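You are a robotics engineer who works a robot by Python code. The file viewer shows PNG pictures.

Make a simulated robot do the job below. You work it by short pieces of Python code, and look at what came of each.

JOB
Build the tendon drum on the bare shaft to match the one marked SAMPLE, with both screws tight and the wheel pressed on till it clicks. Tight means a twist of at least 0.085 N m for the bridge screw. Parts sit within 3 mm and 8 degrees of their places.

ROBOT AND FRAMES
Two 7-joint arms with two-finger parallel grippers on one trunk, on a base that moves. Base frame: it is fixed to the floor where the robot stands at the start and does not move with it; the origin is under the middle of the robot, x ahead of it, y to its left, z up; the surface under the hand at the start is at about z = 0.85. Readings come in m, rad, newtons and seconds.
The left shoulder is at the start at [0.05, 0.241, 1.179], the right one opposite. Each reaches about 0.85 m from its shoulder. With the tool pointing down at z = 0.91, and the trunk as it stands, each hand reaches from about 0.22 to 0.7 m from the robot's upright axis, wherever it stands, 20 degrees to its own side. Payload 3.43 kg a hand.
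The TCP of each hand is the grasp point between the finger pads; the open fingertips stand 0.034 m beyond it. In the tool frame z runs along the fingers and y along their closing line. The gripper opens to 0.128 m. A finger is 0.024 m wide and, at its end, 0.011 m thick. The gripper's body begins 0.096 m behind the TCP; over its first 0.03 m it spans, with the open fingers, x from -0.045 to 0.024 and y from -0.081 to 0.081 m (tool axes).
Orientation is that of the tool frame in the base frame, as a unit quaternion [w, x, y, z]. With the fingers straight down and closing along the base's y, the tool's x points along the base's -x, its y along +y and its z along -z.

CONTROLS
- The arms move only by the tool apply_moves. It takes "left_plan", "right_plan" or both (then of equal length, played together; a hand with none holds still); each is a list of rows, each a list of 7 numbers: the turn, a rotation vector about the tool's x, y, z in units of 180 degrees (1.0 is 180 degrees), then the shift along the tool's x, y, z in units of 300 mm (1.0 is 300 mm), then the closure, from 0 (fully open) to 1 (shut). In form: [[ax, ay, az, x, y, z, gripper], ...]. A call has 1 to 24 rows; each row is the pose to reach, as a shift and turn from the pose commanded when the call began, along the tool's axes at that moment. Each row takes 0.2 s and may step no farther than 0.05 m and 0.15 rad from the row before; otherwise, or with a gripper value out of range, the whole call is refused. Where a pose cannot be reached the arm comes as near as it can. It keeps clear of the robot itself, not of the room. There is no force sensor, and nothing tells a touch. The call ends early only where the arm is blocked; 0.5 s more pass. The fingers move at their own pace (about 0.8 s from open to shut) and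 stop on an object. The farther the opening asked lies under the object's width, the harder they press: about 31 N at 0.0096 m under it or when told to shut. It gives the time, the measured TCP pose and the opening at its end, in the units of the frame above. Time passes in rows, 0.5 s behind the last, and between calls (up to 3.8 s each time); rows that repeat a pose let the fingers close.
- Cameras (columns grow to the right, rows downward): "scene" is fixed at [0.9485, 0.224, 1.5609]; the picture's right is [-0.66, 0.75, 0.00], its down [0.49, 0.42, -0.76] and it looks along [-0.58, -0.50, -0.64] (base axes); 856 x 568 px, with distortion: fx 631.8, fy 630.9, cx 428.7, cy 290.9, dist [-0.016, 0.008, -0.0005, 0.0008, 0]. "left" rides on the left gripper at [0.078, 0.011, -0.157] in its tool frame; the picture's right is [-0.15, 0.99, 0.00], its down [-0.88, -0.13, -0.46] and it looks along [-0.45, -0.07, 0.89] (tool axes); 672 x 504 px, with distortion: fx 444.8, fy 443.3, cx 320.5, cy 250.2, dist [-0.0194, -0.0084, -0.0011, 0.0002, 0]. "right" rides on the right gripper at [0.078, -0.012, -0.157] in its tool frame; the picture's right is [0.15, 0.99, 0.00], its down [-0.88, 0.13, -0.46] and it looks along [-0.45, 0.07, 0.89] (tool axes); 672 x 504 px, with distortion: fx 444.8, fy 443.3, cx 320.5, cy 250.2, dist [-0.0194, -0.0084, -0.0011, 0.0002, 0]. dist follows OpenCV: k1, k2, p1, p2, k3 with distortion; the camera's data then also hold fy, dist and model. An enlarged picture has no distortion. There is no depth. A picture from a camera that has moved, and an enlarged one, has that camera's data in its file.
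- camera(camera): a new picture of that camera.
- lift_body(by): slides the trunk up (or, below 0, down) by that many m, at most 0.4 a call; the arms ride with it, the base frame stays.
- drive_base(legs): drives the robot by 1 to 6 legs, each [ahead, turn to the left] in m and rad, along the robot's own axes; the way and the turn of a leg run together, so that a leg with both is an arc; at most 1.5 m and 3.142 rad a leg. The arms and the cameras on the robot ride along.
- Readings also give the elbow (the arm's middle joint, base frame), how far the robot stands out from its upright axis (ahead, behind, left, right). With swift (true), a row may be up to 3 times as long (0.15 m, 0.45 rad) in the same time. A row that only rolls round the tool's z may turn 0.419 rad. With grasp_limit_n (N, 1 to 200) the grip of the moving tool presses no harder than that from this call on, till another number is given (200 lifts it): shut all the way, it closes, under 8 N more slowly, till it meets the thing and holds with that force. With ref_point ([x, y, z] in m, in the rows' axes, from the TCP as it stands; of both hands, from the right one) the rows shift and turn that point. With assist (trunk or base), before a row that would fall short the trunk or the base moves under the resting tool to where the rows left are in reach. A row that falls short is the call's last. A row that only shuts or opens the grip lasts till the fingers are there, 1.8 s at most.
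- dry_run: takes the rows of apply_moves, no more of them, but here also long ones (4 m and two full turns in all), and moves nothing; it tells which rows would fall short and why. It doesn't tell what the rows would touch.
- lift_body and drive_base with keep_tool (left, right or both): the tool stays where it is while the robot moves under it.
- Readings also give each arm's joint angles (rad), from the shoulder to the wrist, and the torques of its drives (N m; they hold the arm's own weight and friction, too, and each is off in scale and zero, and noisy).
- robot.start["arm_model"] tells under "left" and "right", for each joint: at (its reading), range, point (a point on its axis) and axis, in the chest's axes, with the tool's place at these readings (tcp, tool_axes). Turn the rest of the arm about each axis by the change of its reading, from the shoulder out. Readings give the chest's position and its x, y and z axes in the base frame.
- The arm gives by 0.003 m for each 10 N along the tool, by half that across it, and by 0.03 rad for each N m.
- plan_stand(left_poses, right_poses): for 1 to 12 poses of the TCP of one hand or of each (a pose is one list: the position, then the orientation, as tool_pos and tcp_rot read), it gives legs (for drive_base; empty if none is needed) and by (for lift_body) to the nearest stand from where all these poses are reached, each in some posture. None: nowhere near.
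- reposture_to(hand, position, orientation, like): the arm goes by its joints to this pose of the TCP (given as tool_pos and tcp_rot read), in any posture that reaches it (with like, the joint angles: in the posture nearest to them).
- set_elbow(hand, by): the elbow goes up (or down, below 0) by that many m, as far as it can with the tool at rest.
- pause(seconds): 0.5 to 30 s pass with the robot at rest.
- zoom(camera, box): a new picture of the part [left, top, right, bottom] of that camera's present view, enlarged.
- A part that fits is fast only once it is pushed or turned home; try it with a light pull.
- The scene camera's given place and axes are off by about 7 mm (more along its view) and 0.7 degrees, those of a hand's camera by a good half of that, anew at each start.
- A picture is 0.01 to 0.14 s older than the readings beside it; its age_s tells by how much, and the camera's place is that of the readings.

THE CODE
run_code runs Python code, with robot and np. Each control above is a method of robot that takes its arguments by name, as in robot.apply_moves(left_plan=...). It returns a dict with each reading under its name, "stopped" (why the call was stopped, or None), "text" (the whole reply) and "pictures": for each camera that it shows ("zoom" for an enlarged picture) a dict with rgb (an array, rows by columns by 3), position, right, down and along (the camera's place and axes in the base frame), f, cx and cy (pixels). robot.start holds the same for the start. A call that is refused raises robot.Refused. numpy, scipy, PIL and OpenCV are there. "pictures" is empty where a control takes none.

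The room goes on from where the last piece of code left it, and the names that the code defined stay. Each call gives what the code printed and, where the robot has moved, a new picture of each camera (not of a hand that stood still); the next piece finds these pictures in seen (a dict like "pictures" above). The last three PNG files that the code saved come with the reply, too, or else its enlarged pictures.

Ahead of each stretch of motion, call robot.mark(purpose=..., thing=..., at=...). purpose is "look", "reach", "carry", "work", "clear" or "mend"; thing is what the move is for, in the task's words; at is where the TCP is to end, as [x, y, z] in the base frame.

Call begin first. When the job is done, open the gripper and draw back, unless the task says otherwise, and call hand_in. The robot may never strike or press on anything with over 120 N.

Request:
begin()

```text
The code runs in /workdir/runs/start0.
time: 0.0
left_tool_pos: [0.3021, -0.0443, 1.236]
left_tcp_rot: [0.0, -0.001, 1.0, -0.002]
left_finger_gap: 0.128
left_joint angles: [2.213, 0.054, -1.302, 1.466, -0.93, 1.878, -1.534]
left_joint torques: [10.32, 3.59, 5.24, -2.92, -0.05, -0.02, 0.05]
left_elbow: [0.2942, 0.2386, 1.3703]
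right_tool_pos: [0.3244, -0.377, 1.1377]
right_tcp_rot: [0.0, 0.001, 1.0, 0.0]
right_finger_gap: 0.128
right_joint angles: [0.086, 2.07, 0.288, 2.007, 2.183, -1.669, 0.52]
right_joint torques: [5.93, 5.85, 6.59, -3.19, -0.01, -0.04, -0.03]
right_elbow: [0.0562, -0.5103, 1.3333]
trunk travel left (down, up): [-0.35, 0.051]
robot x, y, heading: [0.0034, -0.0022, -0.001]
stands out: [0.369, 0.28, 0.298, 0.584]
chest position: [-0.0005, 0.0005, 1.1797]
chest axes: [[1.0, 0.0, 0.0], [0.0, 1.0, 0.0], [0.0, 0.0, 1.0]]
at 0 s; pictures: scene, right, left
```

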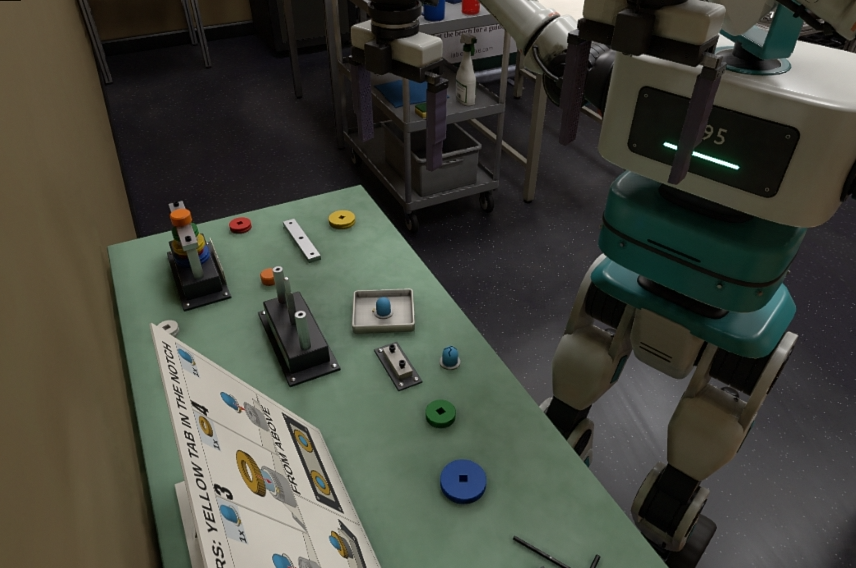

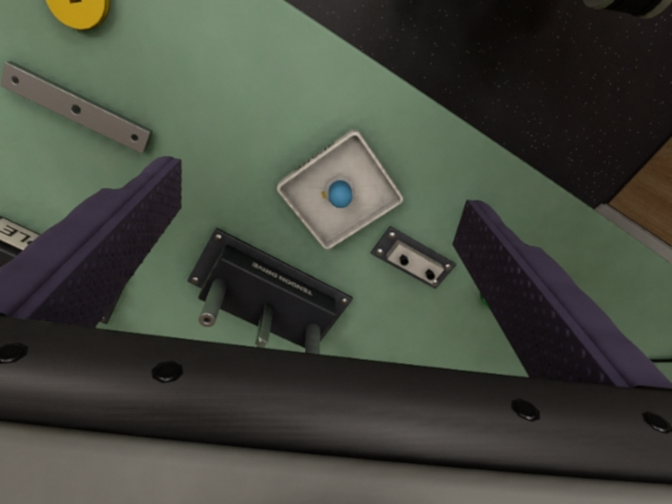

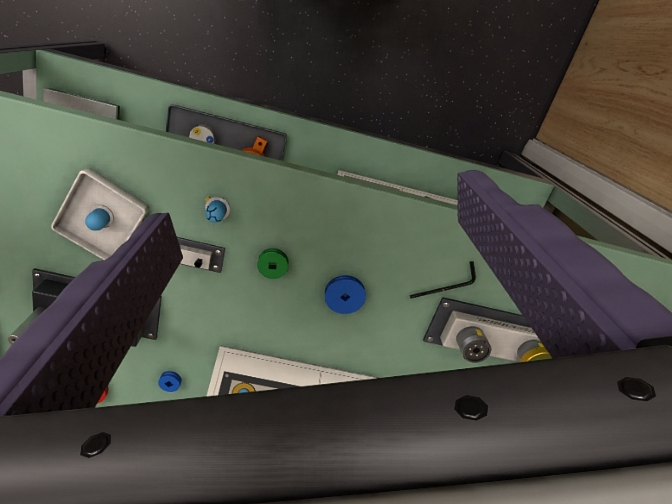

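```python
import json
print(robot.start.keys())
print(robot.start['text'] if 'text' in robot.start else '')
print(json.dumps(robot.start['arm_model'],default=lambda o:np.array(o).tolist()))
for k,v in robot.start['pictures'].items():
    print(k,{a:(b if a!='rgb' else b.shape) for a,b in v.items()})
from PIL import Image
def save(p,name): Image.fromarray(p['rgb']).save(name)
z=robot.zoom(camera='scene',box=[140,180,280,320]); save(z['pictures']['zoom'],'z1.png'); print({a:(b if a!='rgb' else b.shape) for a,b in z['pictures']['zoom'].items()})
z=robot.zoom(camera='scene',box=[230,240,370,390]); save(z['pictures']['zoom'],'z2.png')
z=robot.zoom(camera='scene',box=[140,310,400,568]); save(z['pictures']['zoom'],'z3.png')
```

```text
dict_keys(['stopped', 'text', 'time', 'left_tool_pos', 'left_tcp_rot', 'left_finger_gap', 'left_joint angles', 'left_joint torques', 'left_elbow', 'right_tool_pos', 'right_tcp_rot', 'right_finger_gap', 'right_joint angles', 'right_joint torques', 'right_elbow', 'trunk travel left (down, up)', 'robot x, y, heading', 'stands out', 'chest position', 'chest axes', 'pictures', 'arm_model'])
time: 0.0
left_tool_pos: [0.3021, -0.0443, 1.236]
left_tcp_rot: [0.0, -0.001, 1.0, -0.002]
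left_finger_gap: 0.128
left_joint angles: [2.213, 0.054, -1.302, 1.466, -0.93, 1.878, -1.534]
left_joint torques: [10.32, 3.59, 5.24, -2.92, -0.05, -0.02, 0.05]
left_elbow: [0.2942, 0.2386, 1.3703]
right_tool_pos: [0.3244, -0.377, 1.1377]
right_tcp_rot: [0.0, 0.001, 1.0, 0.0]
right_finger_gap: 0.128
right_joint angles: [0.086, 2.07, 0.288, 2.007, 2.183, -1.669, 0.52]
right_joint torques: [5.93, 5.85, 6.59, -3.19, -0.01, -0.04, -0.03]
right_elbow: [0.0562, -0.5103, 1.3333]
trunk travel left (down, up): [-0.35, 0.051]
robot x, y, heading: [0.0034, -0.0022, -0.001]
stands out: [0.369, 0.28, 0.298, 0.584]
chest position: [-0.0005, 0.0005, 1.1797]
chest axes: [[1.0, 0.0, 0.0], [0.0, 1.0, 0.0], [0.0, 0.0, 1.0]]
{"left": {"at": [2.21255, 0.05393, -1.30254, 1.4659, -0.93113, 1.87885, -1.53484], "range": [[-1.15192, 2.96706], [-0.40143, 2.56563], [-2.56563, 2.56563], [0.03491, 2.51327], [-2.86234, 2.86234], [-2.00713, 2.00713], [-3.00197, 3.00197]], "point": [[0.05, 0.1767, 0.0], [0.05, 0.2411, 0.0], [0.1244, 0.2462, 0.0556], [0.2956, 0.2386, 0.1902], [0.3086, 0.1503, 0.2308], [0.302, -0.0439, 0.2929], [0.302, -0.044, 0.2379]], "axis": [[0.0, -1.0, 0.0], [-0.5986, 0.0, 0.8011], [-0.7999, -0.0538, -0.5977], [0.5886, -0.2647, -0.7639], [0.0328, 0.9519, -0.3047], [0.9994, -0.0342, 0.0005], [-0.0004, 0.0016, 1.0]], "slides": [false, false, false, false, false, false, false], "tcp": [0.3021, -0.0443, 0.0569], "tool_axes": [[-1.0, -0.0017, -0.0004], [-0.0017, 1.0, -0.0016], [0.0004, -0.0016, -1.0]]}, "right": {"at": [0.08517, 2.07031, 0.2878, 2.00643, 2.18253, -1.66801, 0.52081], "range": [[-1.15192, 2.96706], [-0.40143, 2.56563], [-2.56563, 2.56563], [0.03491, 2.51327], [-2.86234, 2.86234], [-2.00713, 2.00713], [-3.00197, 3.00197]], "point": [[0.05, -0.1768, 0.0], [0.05, -0.2412, 0.0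], [0.0462, -0.3228, 0.0444], [0.056, -0.5106, 0.1545], [0.1461, -0.4779, 0.1754], [0.3224, -0.3772, 0.1953], [0.3225, -0.3772, 0.1403]], "axis": [[0.0, -1.0, 0.0], [-0.9964, 0.0, -0.0852], [-0.0408, -0.8778, 0.4772], [-0.3546, 0.4593, 0.8145], [0.8641, 0.4937, 0.0978], [0.496, -0.8683, 0.0004], [0.0008, 0.0, -1.0]], "slides": [false, false, false, false, false, false, false], "tcp": [0.3226, -0.3772, -0.0407], "tool_axes": [[-1.0, 0.0018, -0.0008], [0.0018, 1.0, 0.0], [0.0008, 0.0, -1.0]]}}
scene {'position': array([0.9485, 0.224 , 1.5609]), 'right': array([-0.6559,  0.7548,  0.    ]), 'down': array([ 0.4864,  0.4227, -0.7647]), 'along': array([-0.5772, -0.5015, -0.6444]), 'f': 631.8, 'cx': 428.7, 'cy': 290.9, 'fy': 630.9, 'dist': array([-0.016 ,  0.008 , -0.0005,  0.0008,  0.    ]), 'model': 'radial', 'age_s': 0.046, 'rgb': (568, 856, 3)}
right {'position': array([ 0.2451, -0.389 ,  1.2941]), 'right': array([-1.445e-01,  9.895e-01,  4.000e-04]), 'down': array([0.8797, 0.1283, 0.4579]), 'along': array([ 0.4531,  0.0665, -0.889 ]), 'f': 444.8, 'cx': 320.5, 'cy': 250.2, 'fy': 443.3, 'dist': array([-0.0194, -0.0084, -0.0011,  0.0002,  0.    ]), 'model': 'radial', 'age_s': 0.038, 'rgb': (504, 672, 3)}
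left {'position': array([ 0.225 , -0.0323,  1.3915]), 'right': array([ 0.144 ,  0.9896, -0.002 ]), 'down': array([ 0.8807, -0.1273,  0.4563]), 'along': array([ 0.4512, -0.0674, -0.8898]), 'f': 444.8, 'cx': 320.5, 'cy': 250.2, 'fy': 443.3, 'dist': array([-0.0194, -0.0084, -0.0011,  0.0002,  0.    ]), 'model': 'radial', 'age_s': 0.04, 'rgb': (504, 672, 3)}
{'position': array([0.9485, 0.224 , 1.5609]), 'right': array([-0.6559,  0.7548,  0.    ]), 'down': array([ 0.4864,  0.4227, -0.7647]), 'along': array([-0.5772, -0.5015, -0.6444]), 'f': 2552.6, 'cx': 1314.3, 'cy': 449.9, 'age_s': 0.046, 'rgb': (569, 856, 3)}
at 0 s; pictures: z1.png, z2.png, z3.png
```

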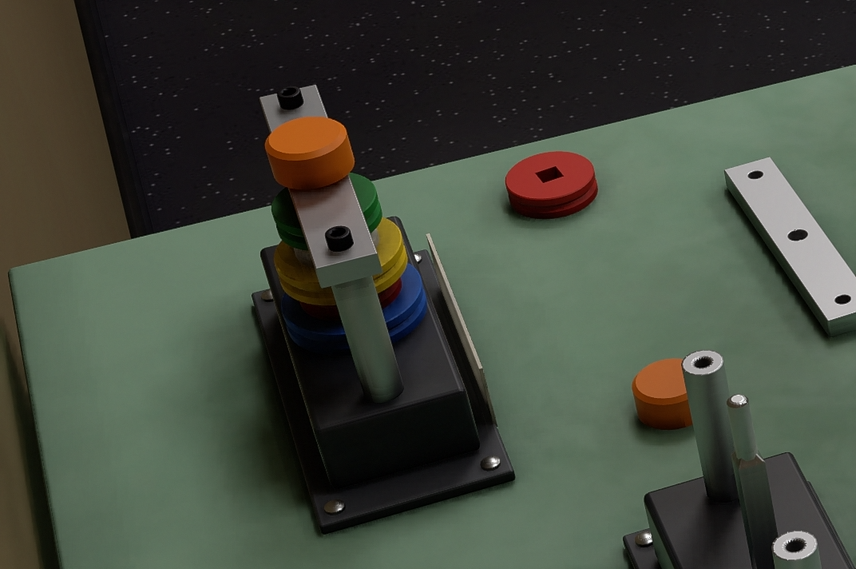

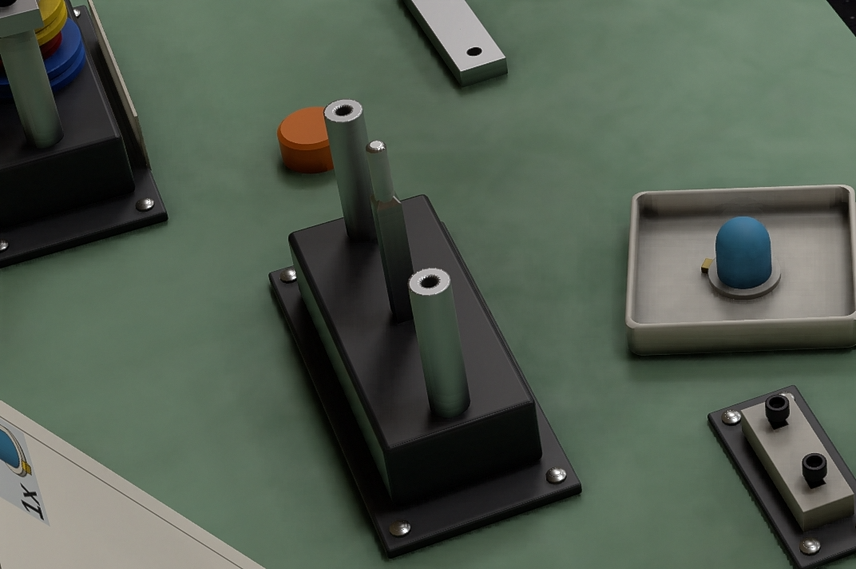

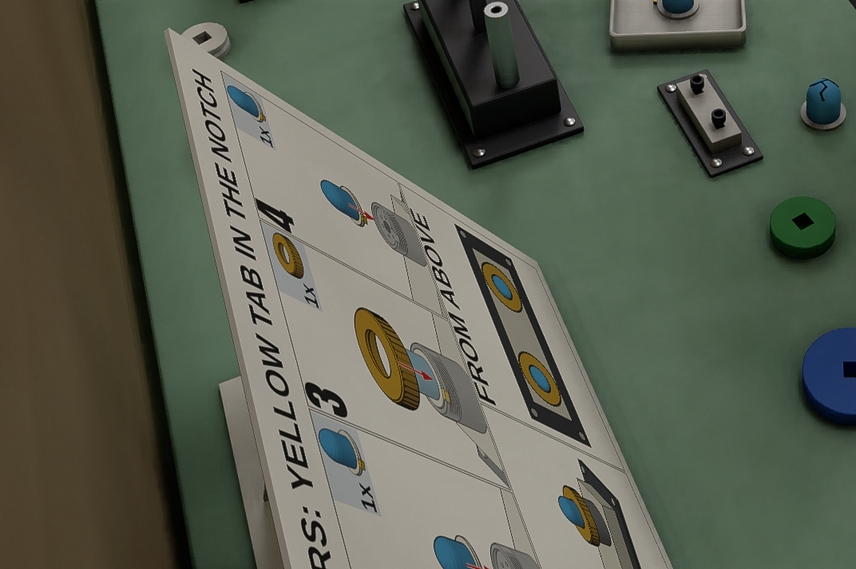

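```python
def zoom(cam,box,name=None):
    z=robot.zoom(camera=cam,box=list(box))['pictures']['zoom']
    if name: save(z,name)
    return z
zs1=zoom('scene',[150,195,240,295],'z1.png')
zs2=zoom('left',[0,200,330,420],'z2.png')
zs3=zoom('left',[330,200,672,420],'z3.png')
```

```text
at 0 s; pictures: z1.png, z2.png, z3.png
```

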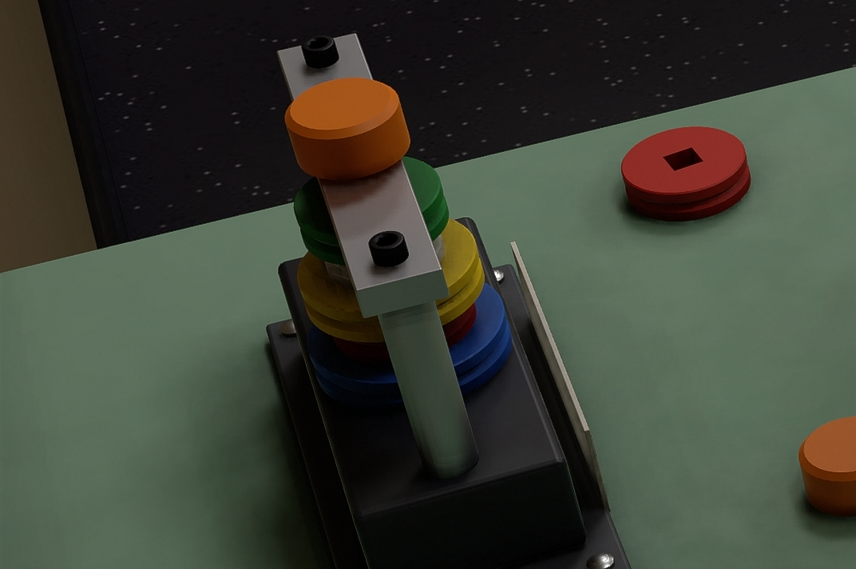

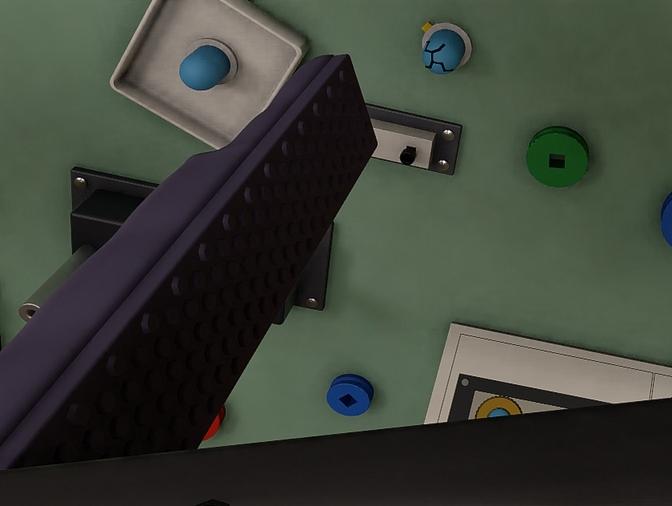

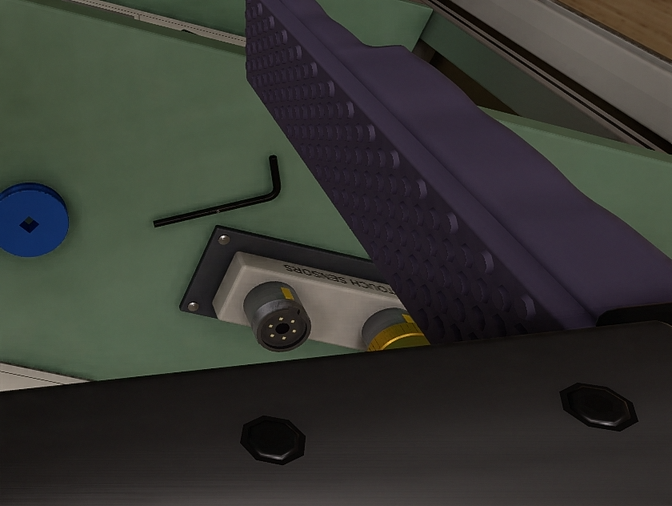

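```python
import cv2
from scipy.spatial.transform import Rotation as Rot
def camR(p): return np.stack([p['right'],p['down'],p['along']],0)
def Kd(p):
    K=np.array([[p['f'],0,p['cx']],[0,p.get('fy',p['f']),p['cy']],[0,0,1.]])
    return K,np.array(p.get('dist',np.zeros(5)),float)
def proj(p,X):
    X=np.atleast_2d(np.array(X,float)); Y=(X-p['position'])@camR(p).T
    K,d=Kd(p)
    uv,_=cv2.projectPoints(Y.reshape(-1,1,3),np.zeros(3),np.zeros(3),K,d)
    return uv.reshape(-1,2)
def ray(p,uv):
    K,d=Kd(p)
    n=cv2.undistortPoints(np.array(uv,float).reshape(-1,1,2),K,d).reshape(-1,2)
    D=np.c_[n,np.ones(len(n))]@camR(p)
    return D/np.linalg.norm(D,axis=1,keepdims=True)
def onz(p,uv,z):
    D=ray(p,uv); t=(z-p['position'][2])/D[:,2]
    r=p['position']+D*t[:,None]
    return r[0] if len(r)==1 else r
def tri(obs):
    A=np.zeros((3,3));b=np.zeros(3)
    for p,uv in obs:
        d=ray(p,uv)[0];M=np.eye(3)-np.outer(d,d);A+=M;b+=M@p['position']
    X=np.linalg.solve(A,b)
    return X,[float(np.linalg.norm(np.cross(X-p['position'],ray(p,uv)[0]))) for p,uv in obs]
def ortho(p,z,x0,x1,y0,y1,res):
    xs=np.arange(x1,x0,-res);ys=np.arange(y1,y0,-res)
    X,Y=np.meshgrid(xs,ys,indexing='ij')
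    P=np.c_[X.ravel(),Y.ravel(),np.full(X.size,z)]
    Yc=(P-p['position'])@camR(p).T
    K,d=Kd(p)
    x=Yc[:,0]/Yc[:,2];y=Yc[:,1]/Yc[:,2];r2=x*x+y*y
    rad=1+d[0]*r2+d[1]*r2*r2
    u=K[0,0]*(x*rad+2*d[2]*x*y+d[3]*(r2+2*x*x))+K[0,2]
    v=K[1,1]*(y*rad+d[2]*(r2+2*y*y)+2*d[3]*x*y)+K[1,2]
    bad=(Yc[:,2]<=0)|(r2>2.0); u[bad]=-10
    return cv2.remap(p['rgb'],u.reshape(X.shape).astype('f4'),v.reshape(X.shape).astype('f4'),cv2.INTER_CUBIC)
S0=robot.start['pictures']
np.set_printoptions(precision=4,suppress=True)
print('green',tri([(S0['scene'],[440.5,411]),(S0['left'],[272.5,266])]))
print('blue',tri([(S0['scene'],[463.5,478.5]),(S0['left'],[345,297])]))
print('yellow',tri([(S0['scene'],[342,217]),(S0['right'],[76,-1])]))
print('bridge mid',tri([(S0['scene'],[301.5,237.5]),(S0['right'],[76,109])]))
print('post',tri([(S0['scene'],[278,269]),(S0['right'],[207,319])]))
print('shaft',tri([(S0['scene'],[285.5,278.5]),(S0['right'],[262,341])]))
ims=[]
for c in ['scene','left','right']:
    im=ortho(S0[c],0.85,0.1,0.9,-0.9,0.4,0.001).copy()
    for x in np.arange(0.1,0.91,0.1):
        cv2.line(im,(0,int((0.9-x)*1000)),(1300,int((0.9-x)*1000)),(255,255,255),1); cv2.putText(im,'%.1f'%x,(0,int((0.9-x)*1000)),0,0.5,(255,255,0))
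    for y in np.arange(-0.9,0.41,0.1):
        cv2.line(im,(int((0.4-y)*1000),0),(int((0.4-y)*1000),800),(255,255,255),1); cv2.putText(im,'%.1f'%y,(int((0.4-y)*1000),15),0,0.5,(255,255,0))
    Image.fromarray(im).save('o_%s.png'%c)
```

```text
green (array([ 0.5082, -0.139 ,  0.8604]), [0.0020798474080174845, 0.002079847408017437])
blue (array([ 0.5726, -0.0467,  0.8602]), [0.0023391462461724737, 0.002339146246172458])
yellow (array([ 0.2573, -0.604 ,  0.8566]), [0.002667213039976116, 0.00266721303997632])
bridge mid (array([ 0.3538, -0.6152,  0.8522]), [0.00291900546109464, 0.0029190054610943785])
post (array([ 0.5139, -0.4627,  0.9475]), [0.0036649173370431887, 0.003664917337043291])
shaft (array([ 0.5285, -0.4129,  0.9602]), [0.01072869987961725, 0.010728699879617228])
at 0 s; pictures: o_scene.png, o_left.png, o_right.png
```

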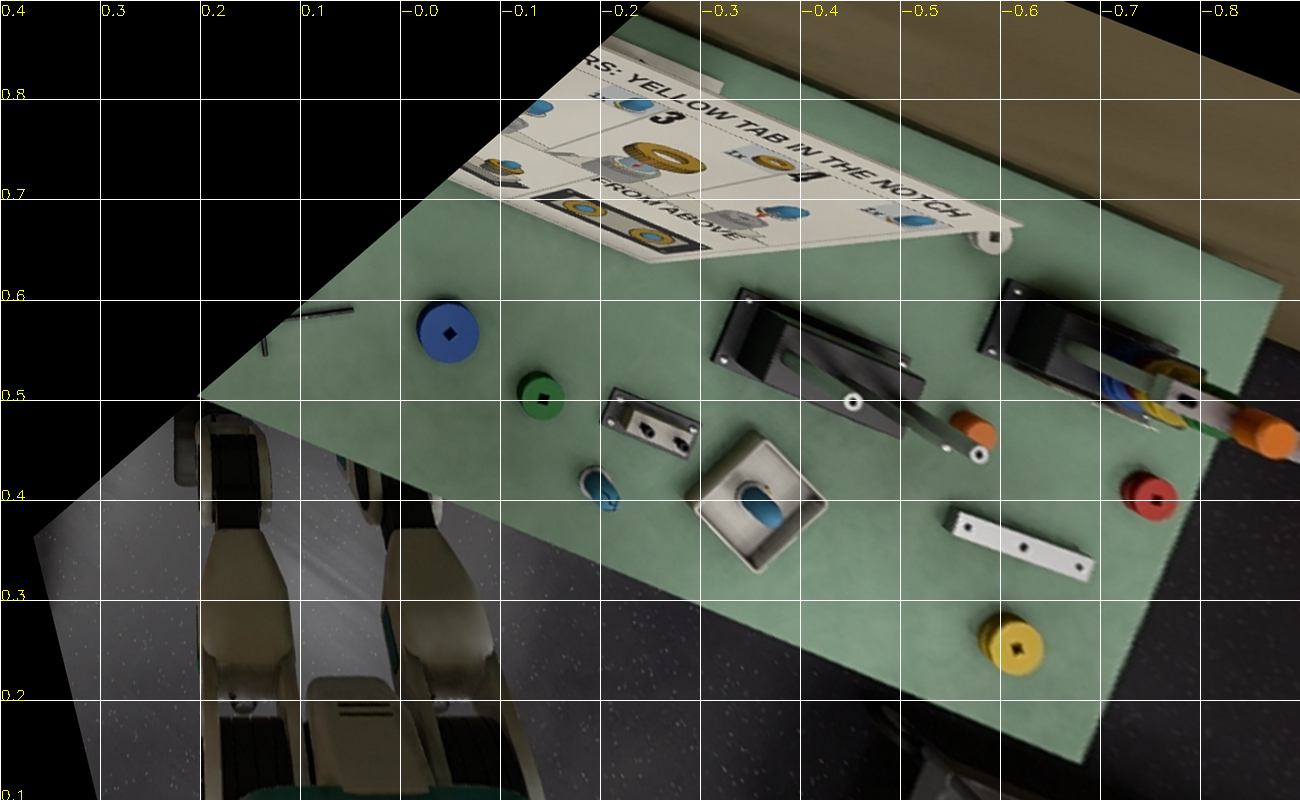

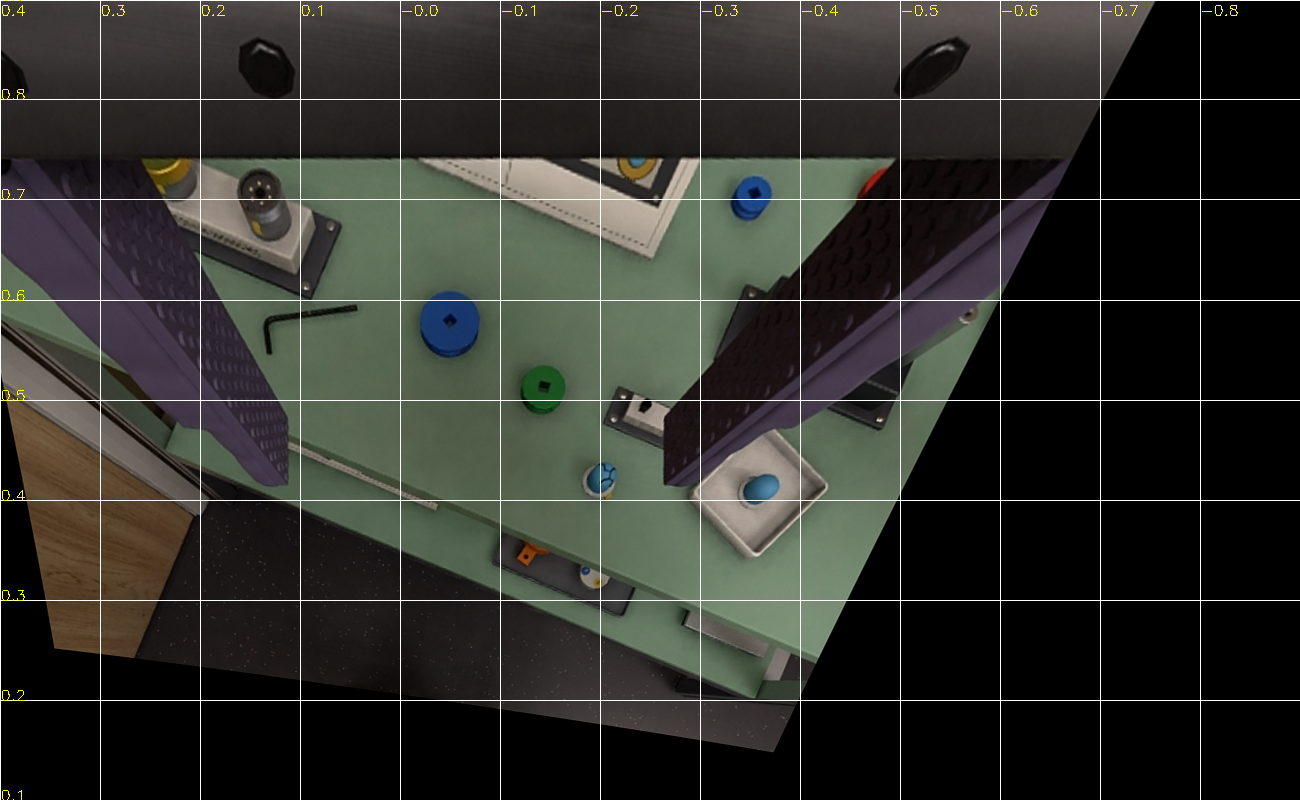

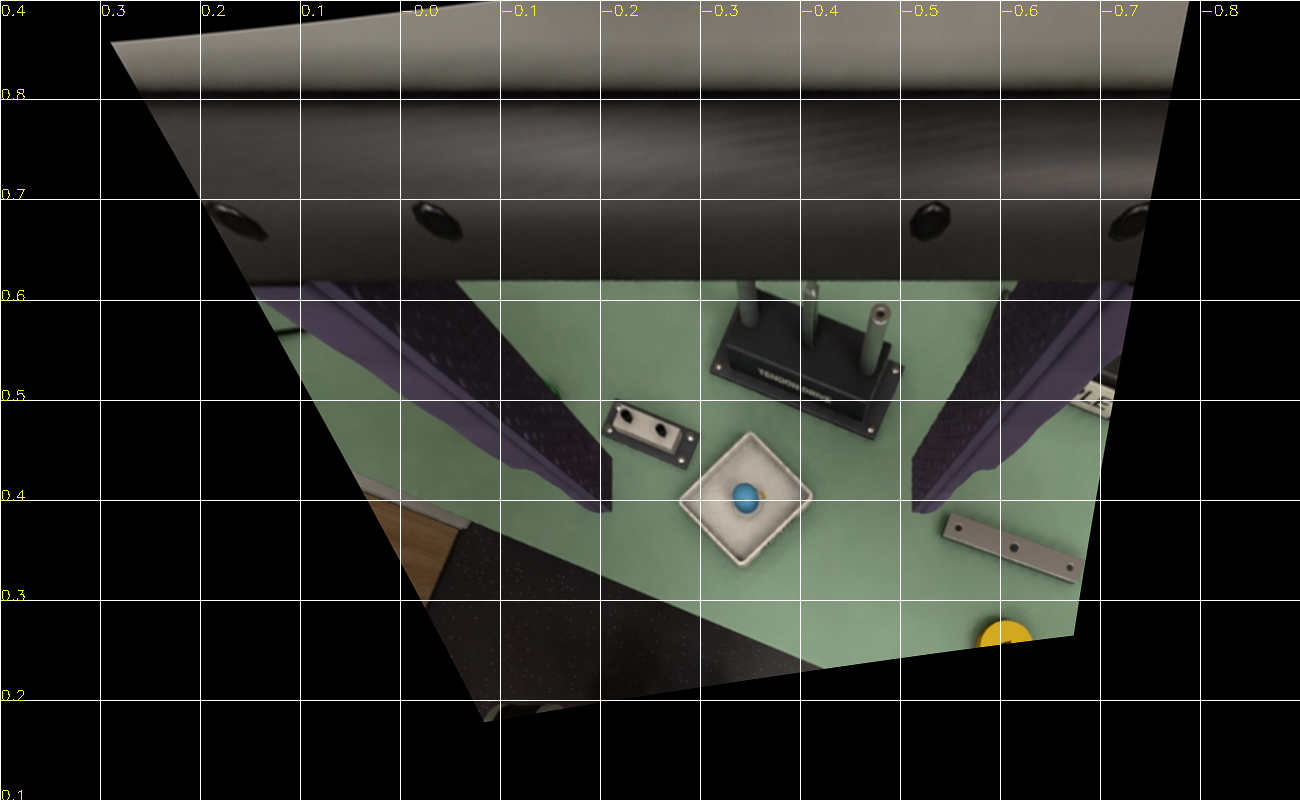

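```python
za=zoom('scene',[120,190,262,285],'z1.png')
im=za['rgb']; 
g=(255*(im/255.)**0.6).astype('u1')
Image.fromarray(g[40:460,220:620]).resize((1200,1260),Image.LANCZOS).save('z1.png')
zb=zoom('scene',[220,195,362,290],'z2.png')
zc=zoom('scene',[360,330,502,425],'z3.png')
print(za['f'],zb['f'])
```

```text
3758.4 3768.2
at 0 s; pictures: z1.png, z2.png, z3.png
```

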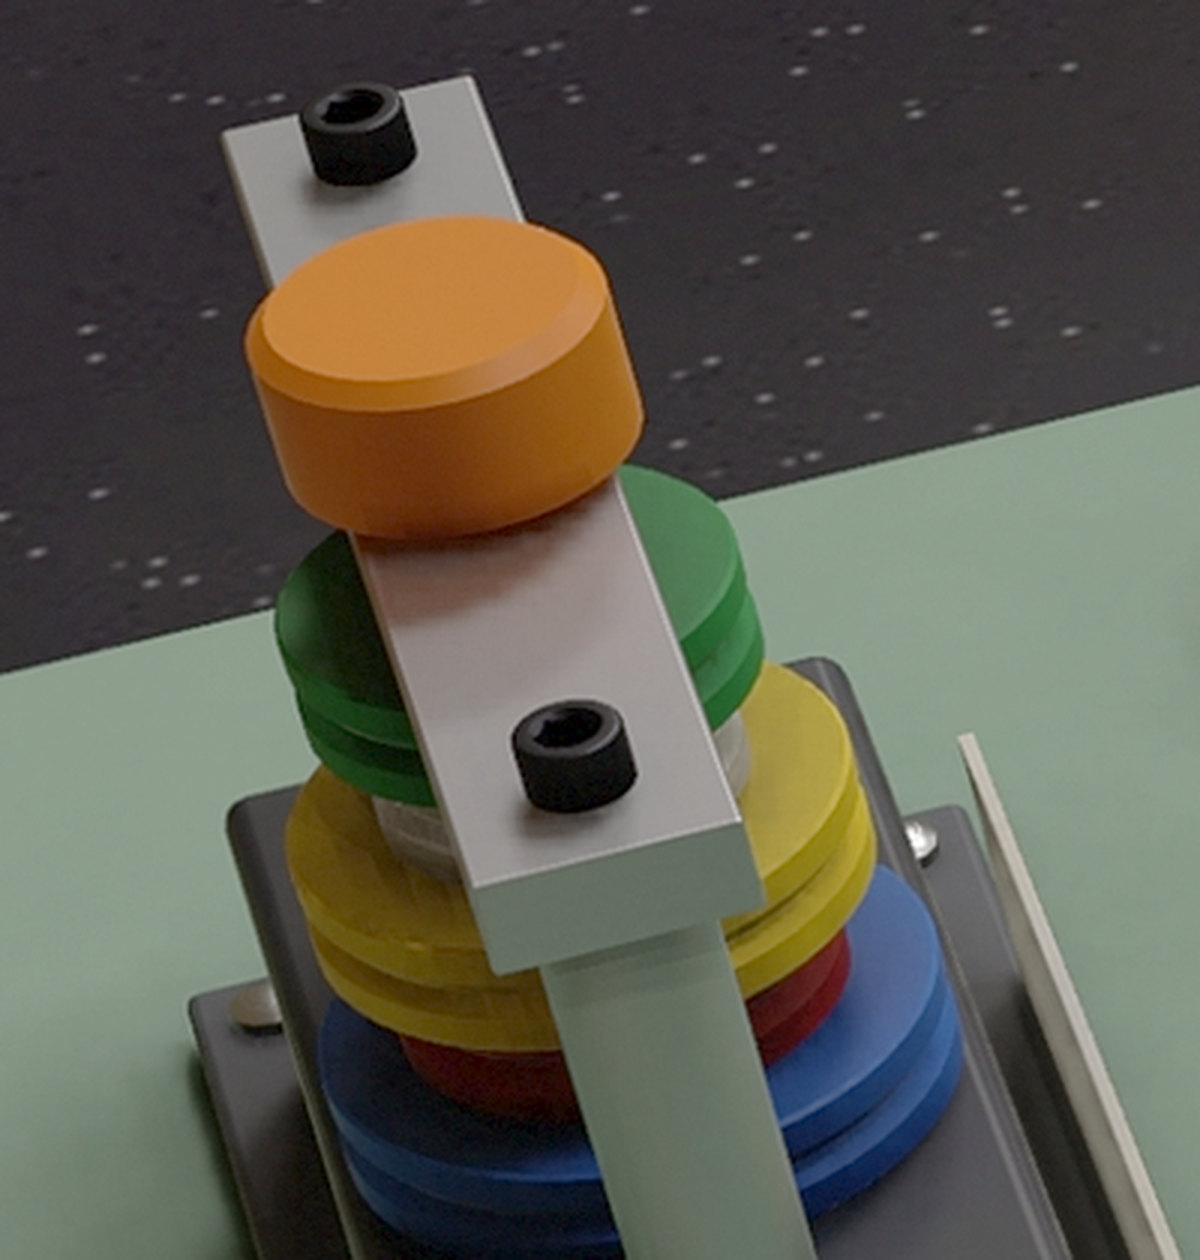

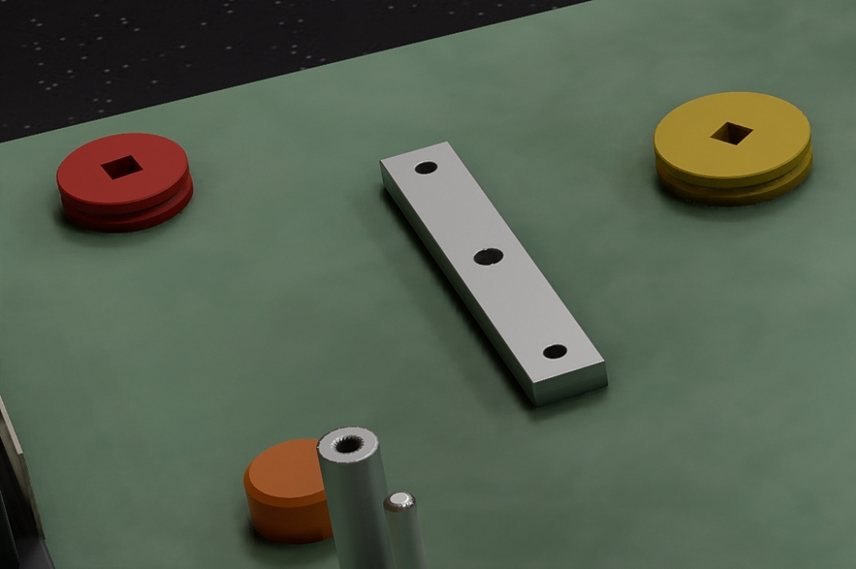

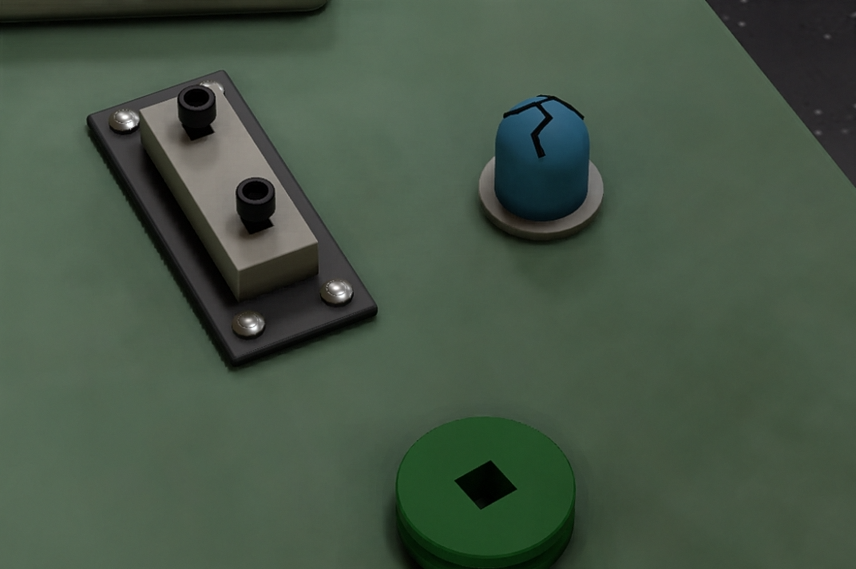

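```python
z=zoom('scene',[500,230,856,568]); Image.fromarray((255*(z['rgb']/255.)**0.6).astype('u1')).save('z1.png')
z=zoom('left',[0,0,672,300]); Image.fromarray((255*(z['rgb']/255.)**0.7).astype('u1')).save('z2.png')
z=zoom('right',[400,0,672,300]); Image.fromarray((255*(z['rgb']/255.)**0.6).astype('u1')).save('z3.png')
def Rdown(yaw):
    return Rot.from_euler('z',yaw).as_matrix()@np.diag([-1.,1,-1])
def quat(R):
    q=Rot.from_matrix(R).as_quat(); return [float(q[3]),float(q[0]),float(q[1]),float(q[2])]
def Rq(q): return Rot.from_quat([q[1],q[2],q[3],q[0]]).as_matrix()
pts={'blue':(0.572,-0.048,0.885),'green':(0.508,-0.14,0.885),'white':(0.665,-0.59,0.885),'red':(0.405,-0.748,0.885),'yellow':(0.257,-0.607,0.885),'shaft':(0.54,-0.405,1.03),'bridge':(0.354,-0.615,0.885)}
poses=[list(p)+quat(Rdown(0)) for p in pts.values()]
print(robot.plan_stand(right_poses=poses)['text'])
print(robot.plan_stand(right_poses=poses+[[0.72,-0.48,0.885]+quat(Rdown(0))])['text'])
```

```text
legs: [[0.0, -0.785], [0.1061, 0.0], [0.0, 1.047]]
by: 0.0
legs: [[0.0, -0.785], [0.1061, 0.0], [0.0, 1.309]]
by: 0.0
at 0 s; pictures: scene, z1.png, z2.png, z3.png
```

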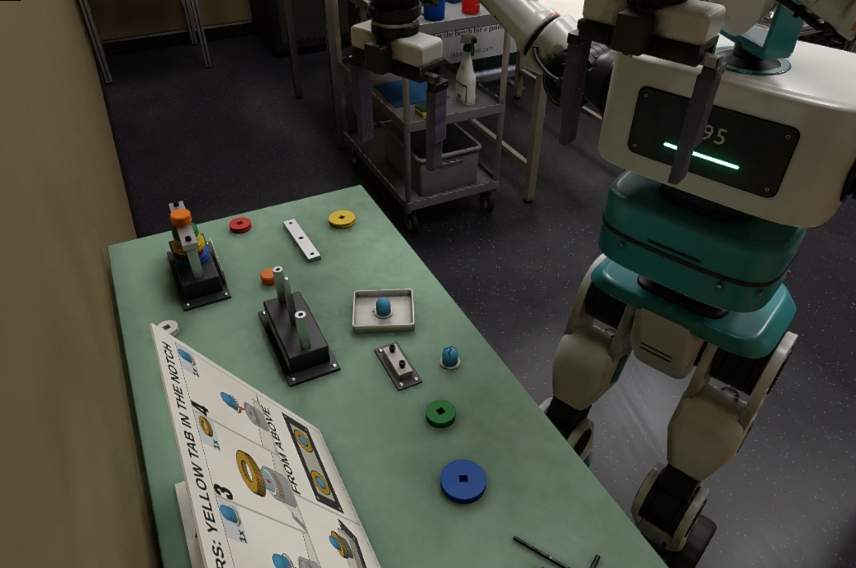

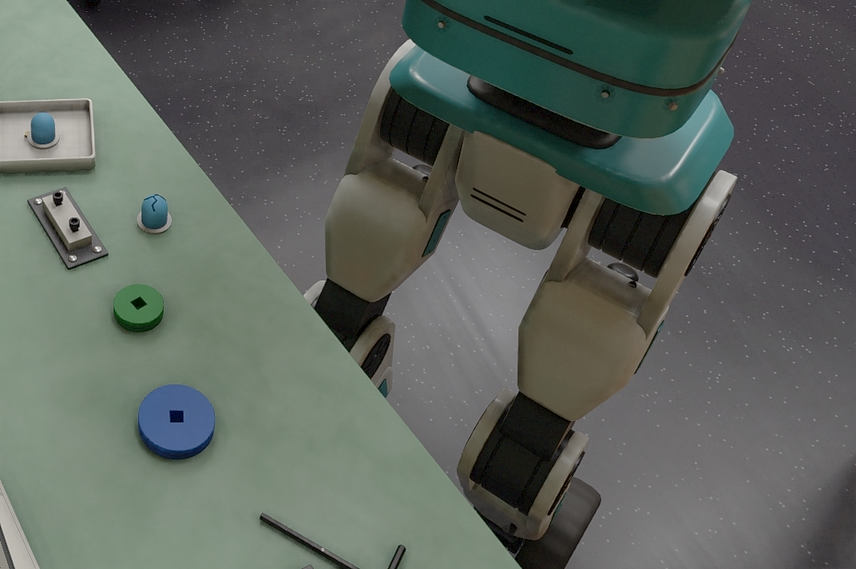

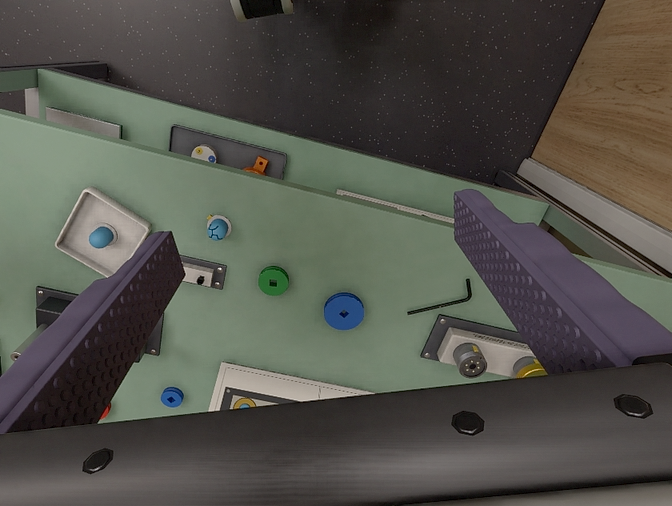

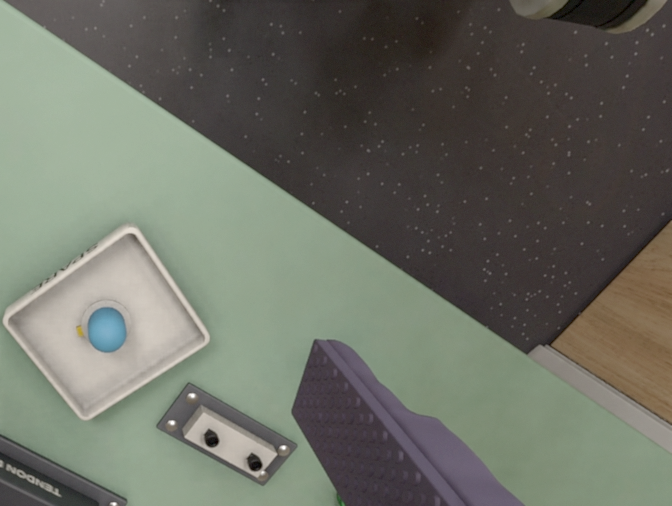

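```python
zl=zoom('left',[0,0,672,300])
print('knee',tri([(zl,[263,15]),(S0['right'],[632,10])]))
print('left knee by scene', [onz(S0['scene'],[640,490],z) for z in (0.3,0.4,0.5)])
print('shelf corner', tri([(S0['left'],[37,52]),(S0['left'],[37,52.01])]) if 0 else '')
# table edge from left camera
e1=onz(S0['left'],[0,93],0.85);e2=onz(S0['left'],[455,207],0.85);print(e1,e2,np.degrees(np.arctan2(*(e2-e1)[[1,0]])))
AM=robot.start['arm_model']
def fk(q,hand='right',full=False):
    m=AM[hand];R=np.eye(3);t=np.zeros(3);Ps=[];As=[]
    for i in range(7):
        a=np.array(m['axis'][i]);a=a/np.linalg.norm(a);p=np.array(m['point'][i])
        Ps.append(R@p+t);As.append(R@a)
        Ri=Rot.from_rotvec(a*(q[i]-m['at'][i])).as_matrix()
        t=t+R@(p-Ri@p);R=R@Ri
    P=R@np.array(m['tcp'])+t; RT=R@np.array(m['tool_axes']).T
    return (P,RT,np.array(Ps),np.array(As)) if full else (P,RT)
def ik(P,R,q0,hand='right',it=150):
    q=np.array(q0,float);lim=np.array(AM[hand]['range'])
    for k in range(it):
        p,r,Ps,As=fk(q,hand,True)
        e=np.r_[P-p,0.3*Rot.from_matrix(R@r.T).as_rotvec()]
        if np.linalg.norm(e)<1e-5:break
        J=np.r_[np.cross(As,p-Ps).T,0.3*As.T]
        dq=J.T@np.linalg.solve(J@J.T+1e-4*np.eye(6),e)
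        dq*=min(1,0.2/np.abs(dq).max())
        q=np.clip(q+dq,lim[:,0]+0.02,lim[:,1]-0.02)
    return q,np.linalg.norm(e)
q0=np.array(AM['right']['at'])
p,r,Ps,As=fk(q0,'right',True);print(np.linalg.norm(Ps[3]-Ps[1]),np.linalg.norm(Ps[5]-Ps[3]))
def tochest(P,R,base):
    Rb=Rot.from_euler('z',base[2]).as_matrix()
    return Rb.T@(np.array(P)-[base[0],base[1],1.179]),Rb.T@R
pts['screw']=(0.47,-0.25,0.9);pts['wheel']=(0.47,-0.565,0.885);pts['shaftlow']=(0.54,-0.405,0.92)
for base in [(0,0,0),(0.1,0,0),(0.12,-0.02,0),(0.12,-0.06,0),(0.1,-0.08,0.1),(0.14,-0.06,-0.1),(0.12,-0.1,0)]:
    print(base,'edge dist',0.386-(base[0]*0.924-base[1]*0.381))
    for k,P in pts.items():
        Pc,Rc=tochest(P,Rdown(0),base)
        q,e=ik(Pc,Rc,q0)
        print('   ',k,np.round(q,2),round(e,4))
```

```text
knee (array([ 0.1866, -0.0937,  0.8143]), [0.0014936861447937785, 0.0014936861447938001])
left knee by scene [array([0.0338, 0.0609, 0.3   ]), array([0.1064, 0.0738, 0.4   ]), array([0.1789, 0.0868, 0.5   ])]
shelf corner 
[ 0.2399 -0.4164  0.85  ] [0.4619 0.1095 0.85  ] 67.11409662980167
0.3106164998836991 0.30071441601625953
(0, 0, 0) edge dist 0.386
    blue [-1.13  2.55  1.    1.3   1.99 -1.11  0.94] 0.2634
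    green [-1.13  2.55  0.91  1.55  1.92 -1.07  0.95] 0.1154
    white [-1.12  2.5   0.43  0.25  2.71 -1.32 -0.53] 0.3467
    red [ 1.37  0.96 -0.27  0.05  0.43 -1.5  -0.96] 0.01
    yellow [ 0.68  1.93 -1.17  1.74  1.8  -1.09 -0.19] 0.0
    shaft [-0.87  2.44  0.54  1.21  2.26 -1.33  0.15] 0.0
    bridge [ 0.38  1.6  -0.6   1.44  1.62 -1.36 -0.15] 0.0
    screw [-0.99  2.55  0.59  1.75  2.03 -0.93  0.76] 0.0
    wheel [-1.06  2.11  0.45  1.15  2.13 -1.11 -0.16] 0.0
    shaftlow [-1.07  2.41  0.55  1.26  2.19 -1.11  0.19] 0.0
(0.1, 0, 0) edge dist 0.29359999999999997
    blue [-1.13  2.55  1.03  1.66  1.84 -1.08  1.23] 0.185
    green [-1.13  2.55  0.9   1.95  1.75 -1.03  1.27] 0.0424
    white [-1.13  2.47  0.18  0.42  2.84 -1.28 -0.55] 0.1853
    red [ 0.65  1.5  -0.78  0.87  1.61 -1.44 -0.66] 0.0
    yellow [ 0.95  2.18 -1.52  1.91  1.77 -1.02 -0.32] 0.0
    shaft [-0.52  2.2   0.39  1.7   2.09 -1.31  0.35] 0.0
    bridge [ 0.7   1.93 -1.19  1.71  1.81 -1.09 -0.22] 0.0
    screw [-0.8   2.46  0.43  2.16  1.84 -0.81  1.03] 0.0
    wheel [ 0.25  1.53 -0.39  1.57  1.53 -1.43  0.02] 0.0
    shaftlow [-0.77  2.17  0.37  1.74  1.96 -1.06  0.41] 0.0
(0.12, -0.02, 0) edge dist 0.2675
    blue [-1.13  2.55  1.06  1.71  1.81 -1.08  1.33] 0.1957
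    green [-1.13  2.55  0.94  2.01  1.71 -1.04  1.37] 0.058
    white [-1.13  2.48  0.1   0.65  2.84 -1.16 -0.5 ] 0.1051
    red [ 0.64  1.66 -0.98  1.08  1.8  -1.31 -0.58] 0.0
    yellow [ 0.99  2.26 -1.57  2.01  1.73 -1.01 -0.3 ] 0.0
    shaft [-0.45  2.18  0.37  1.82  2.08 -1.3   0.43] 0.0
    bridge [ 0.74  2.   -1.26  1.83  1.79 -1.05 -0.17] 0.0
    screw [-0.79  2.51  0.45  2.23  1.81 -0.77  1.14] 0.0
    wheel [ 0.31  1.66 -0.58  1.71  1.62 -1.3   0.09] 0.0
    shaftlow [-0.71  2.16  0.35  1.86  1.91 -1.04  0.5 ] 0.0
(0.12, -0.06, 0) edge dist 0.25226000000000004
    blue [-1.13  2.55  1.1   1.69  1.81 -1.09  1.39] 0.2405
    green [-1.13  2.55  1.01  1.97  1.72 -1.06  1.45] 0.1073
    white [-1.13  2.54  0.06  0.83  2.84 -1.07 -0.41] 0.0511
    red [ 0.63  1.75 -1.04  1.31  1.82 -1.23 -0.44] 0.0
    yellow [ 0.96  2.29 -1.56  2.16  1.67 -0.97 -0.16] 0.0
    shaft [-0.49  2.26  0.42  1.87  2.12 -1.25  0.52] 0.0
    bridge [ 0.71  2.03 -1.23  1.98  1.74 -1.02 -0.03] 0.0
    screw [-0.91  2.55  0.63  2.22  1.77 -0.86  1.29] 0.0
    wheel [ 0.23  1.65 -0.49  1.83  1.59 -1.31  0.23] 0.0
    shaftlow [-0.75  2.26  0.39  1.91  1.93 -0.99  0.61] 0.0
(0.1, -0.08, 0.1) edge dist 0.26312
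    blue [-1.13  2.55  1.06  1.64  1.84 -1.09  1.38] 0.2213
    green [-1.13  2.55  0.98  1.95  1.73 -1.05  1.47] 0.0871
    white [-1.13  2.38  0.17  0.91  2.63 -1.06 -0.29] 0.0122
    red [ 0.77  1.87 -1.26  1.39  1.89 -1.16 -0.41] 0.0
    yellow [ 1.04  2.4  -1.65  2.21  1.63 -0.98 -0.12] 0.0
    shaft [-0.41  2.19  0.35  1.9   2.08 -1.28  0.59] 0.0
    bridge [ 0.8   2.12 -1.36  2.03  1.73 -0.99  0.01] 0.0
    screw [-0.85  2.55  0.54  2.22  1.8  -0.81  1.32] 0.0
    wheel [ 0.4   1.79 -0.76  1.88  1.66 -1.18  0.27] 0.0
    shaftlow [-0.68  2.17  0.32  1.94  1.89 -1.02  0.68] 0.0
(0.14, -0.06, -0.1) edge dist 0.23378
    blue [-1.13  2.55  1.14  1.74  1.78 -1.1   1.43] 0.2792
    green [-1.13  2.55  1.07  1.98  1.7  -1.07  1.46] 0.1482
    white [-1.13  2.55  0.25  0.83  2.68 -1.09 -0.34] 0.0732
    red [ 0.49  1.63 -0.76  1.32  1.69 -1.33 -0.41] 0.0
    yellow [ 0.86  2.21 -1.45  2.17  1.67 -0.97 -0.14] 0.0
    shaft [-0.57  2.37  0.5   1.86  2.17 -1.21  0.5 ] 0.0
    bridge [ 0.59  1.94 -1.06  1.98  1.7  -1.06 -0.  ] 0.0
    screw [-1.06  2.55  0.84  2.2   1.7  -1.    1.31] 0.0
    wheel [-0.57  1.83  0.21  1.83  1.7  -1.16  0.23] 0.0
    shaftlow [-0.82  2.38  0.46  1.9   1.98 -0.95  0.6 ] 0.0
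(0.12, -0.1, 0) edge dist 0.23702
    blue [-1.13  2.55  1.13  1.67  1.81 -1.1   1.45] 0.2853
    green [-1.13  2.55  1.06  1.94  1.72 -1.07  1.51] 0.1554
    white [-1.13  2.52  0.18  0.98  2.65 -1.01 -0.24] 0.0135
    red [ 0.62  1.81 -1.05  1.5   1.81 -1.18 -0.3 ] 0.0
    yellow [ 0.92  2.31 -1.55  2.3   1.6  -0.94 -0.02] 0.0
    shaft [-0.53  2.35  0.47  1.91  2.16 -1.2   0.61] 0.0
    bridge [ 0.67  2.04 -1.18  2.11  1.68 -1.    0.12] 0.0
    screw [-1.1   2.55  0.89  2.18  1.69 -1.03  1.42] 0.0
    wheel [ 0.1   1.6  -0.31  1.94  1.52 -1.37  0.37] 0.0
    shaftlow [-0.78  2.36  0.43  1.95  1.96 -0.94  0.72] 0.0
at 0 s; pictures: 017_zoom.png
```

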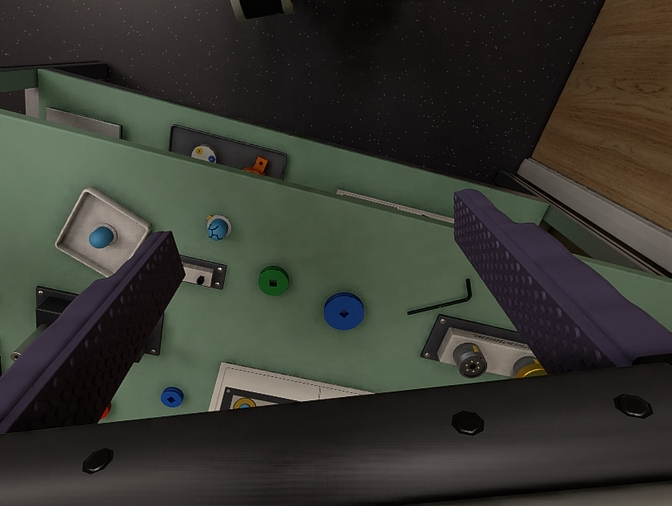

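```python
for uv in ([263,15],): 
    print('left knee',tri([(zl,uv),(S0['scene'],[655,478])]))
rs=robot.start
Rt=Rq(rs['right_tcp_rot']);Pt=np.array(rs['right_tool_pos'])
pc=S0['right']
print('cam in tool',Rt.T@(pc['position']-Pt),camR(pc)@Rt)
for sx in (1,-1):
    for sy in(1,-1):
        print(sx,sy,proj(pc,Pt+Rt@[0.012*sx,0.064*sy,0.034]))
R0={}
R0['fl']=zoom('right',[110,140,222,224],'z1.png')
R0['fr']=zoom('right',[420,180,532,264],'z2.png')
R0['fix']=zoom('right',[180,220,360,355],'z3.png')
R0['scr']=zoom('right',[360,215,472,299])
R0['bridge']=zoom('right',[0,40,168,166])
R0['yellow']=zoom('right',[20,0,132,84])
R0['tray']=zoom('right',[260,120,430,250])
for k,v in R0.items(): print(k,v['f'],v['cx'],v['cy'],v['position'])
```

```text
left knee (array([ 0.1653, -0.0101,  0.5474]), [0.11156716405063663, 0.11156716405063667])
cam in tool [ 0.0793 -0.0122 -0.1564] [[ 0.1465  0.9892 -0.0004]
 [-0.8794  0.1301 -0.4579]
 [-0.453   0.0674  0.889 ]]
1 1 [[462.2422 211.0268]]
1 -1 [[182.0984 171.8003]]
-1 1 [[447.9067 256.2994]]
-1 -1 [[181.7842 220.984 ]]
fl 2642.0 1257.8 660.9 [ 0.2451 -0.389   1.2941]
fr 2646.1 -592.6 420.9 [ 0.2451 -0.389   1.2941]
fix 1654.2 524.6 112.5 [ 0.2451 -0.389   1.2941]
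scr 2658.3 -236.0 211.2 [ 0.2451 -0.389   1.2941]
bridge 1718.3 1262.8 830.9 [ 0.2451 -0.389   1.2941]
yellow 2553.8 1761.3 1468.4 [ 0.2451 -0.389   1.2941]
tray 1721.2 240.9 506.1 [ 0.2451 -0.389   1.2941]
at 0 s; pictures: z1.png, z2.png, z3.png
```

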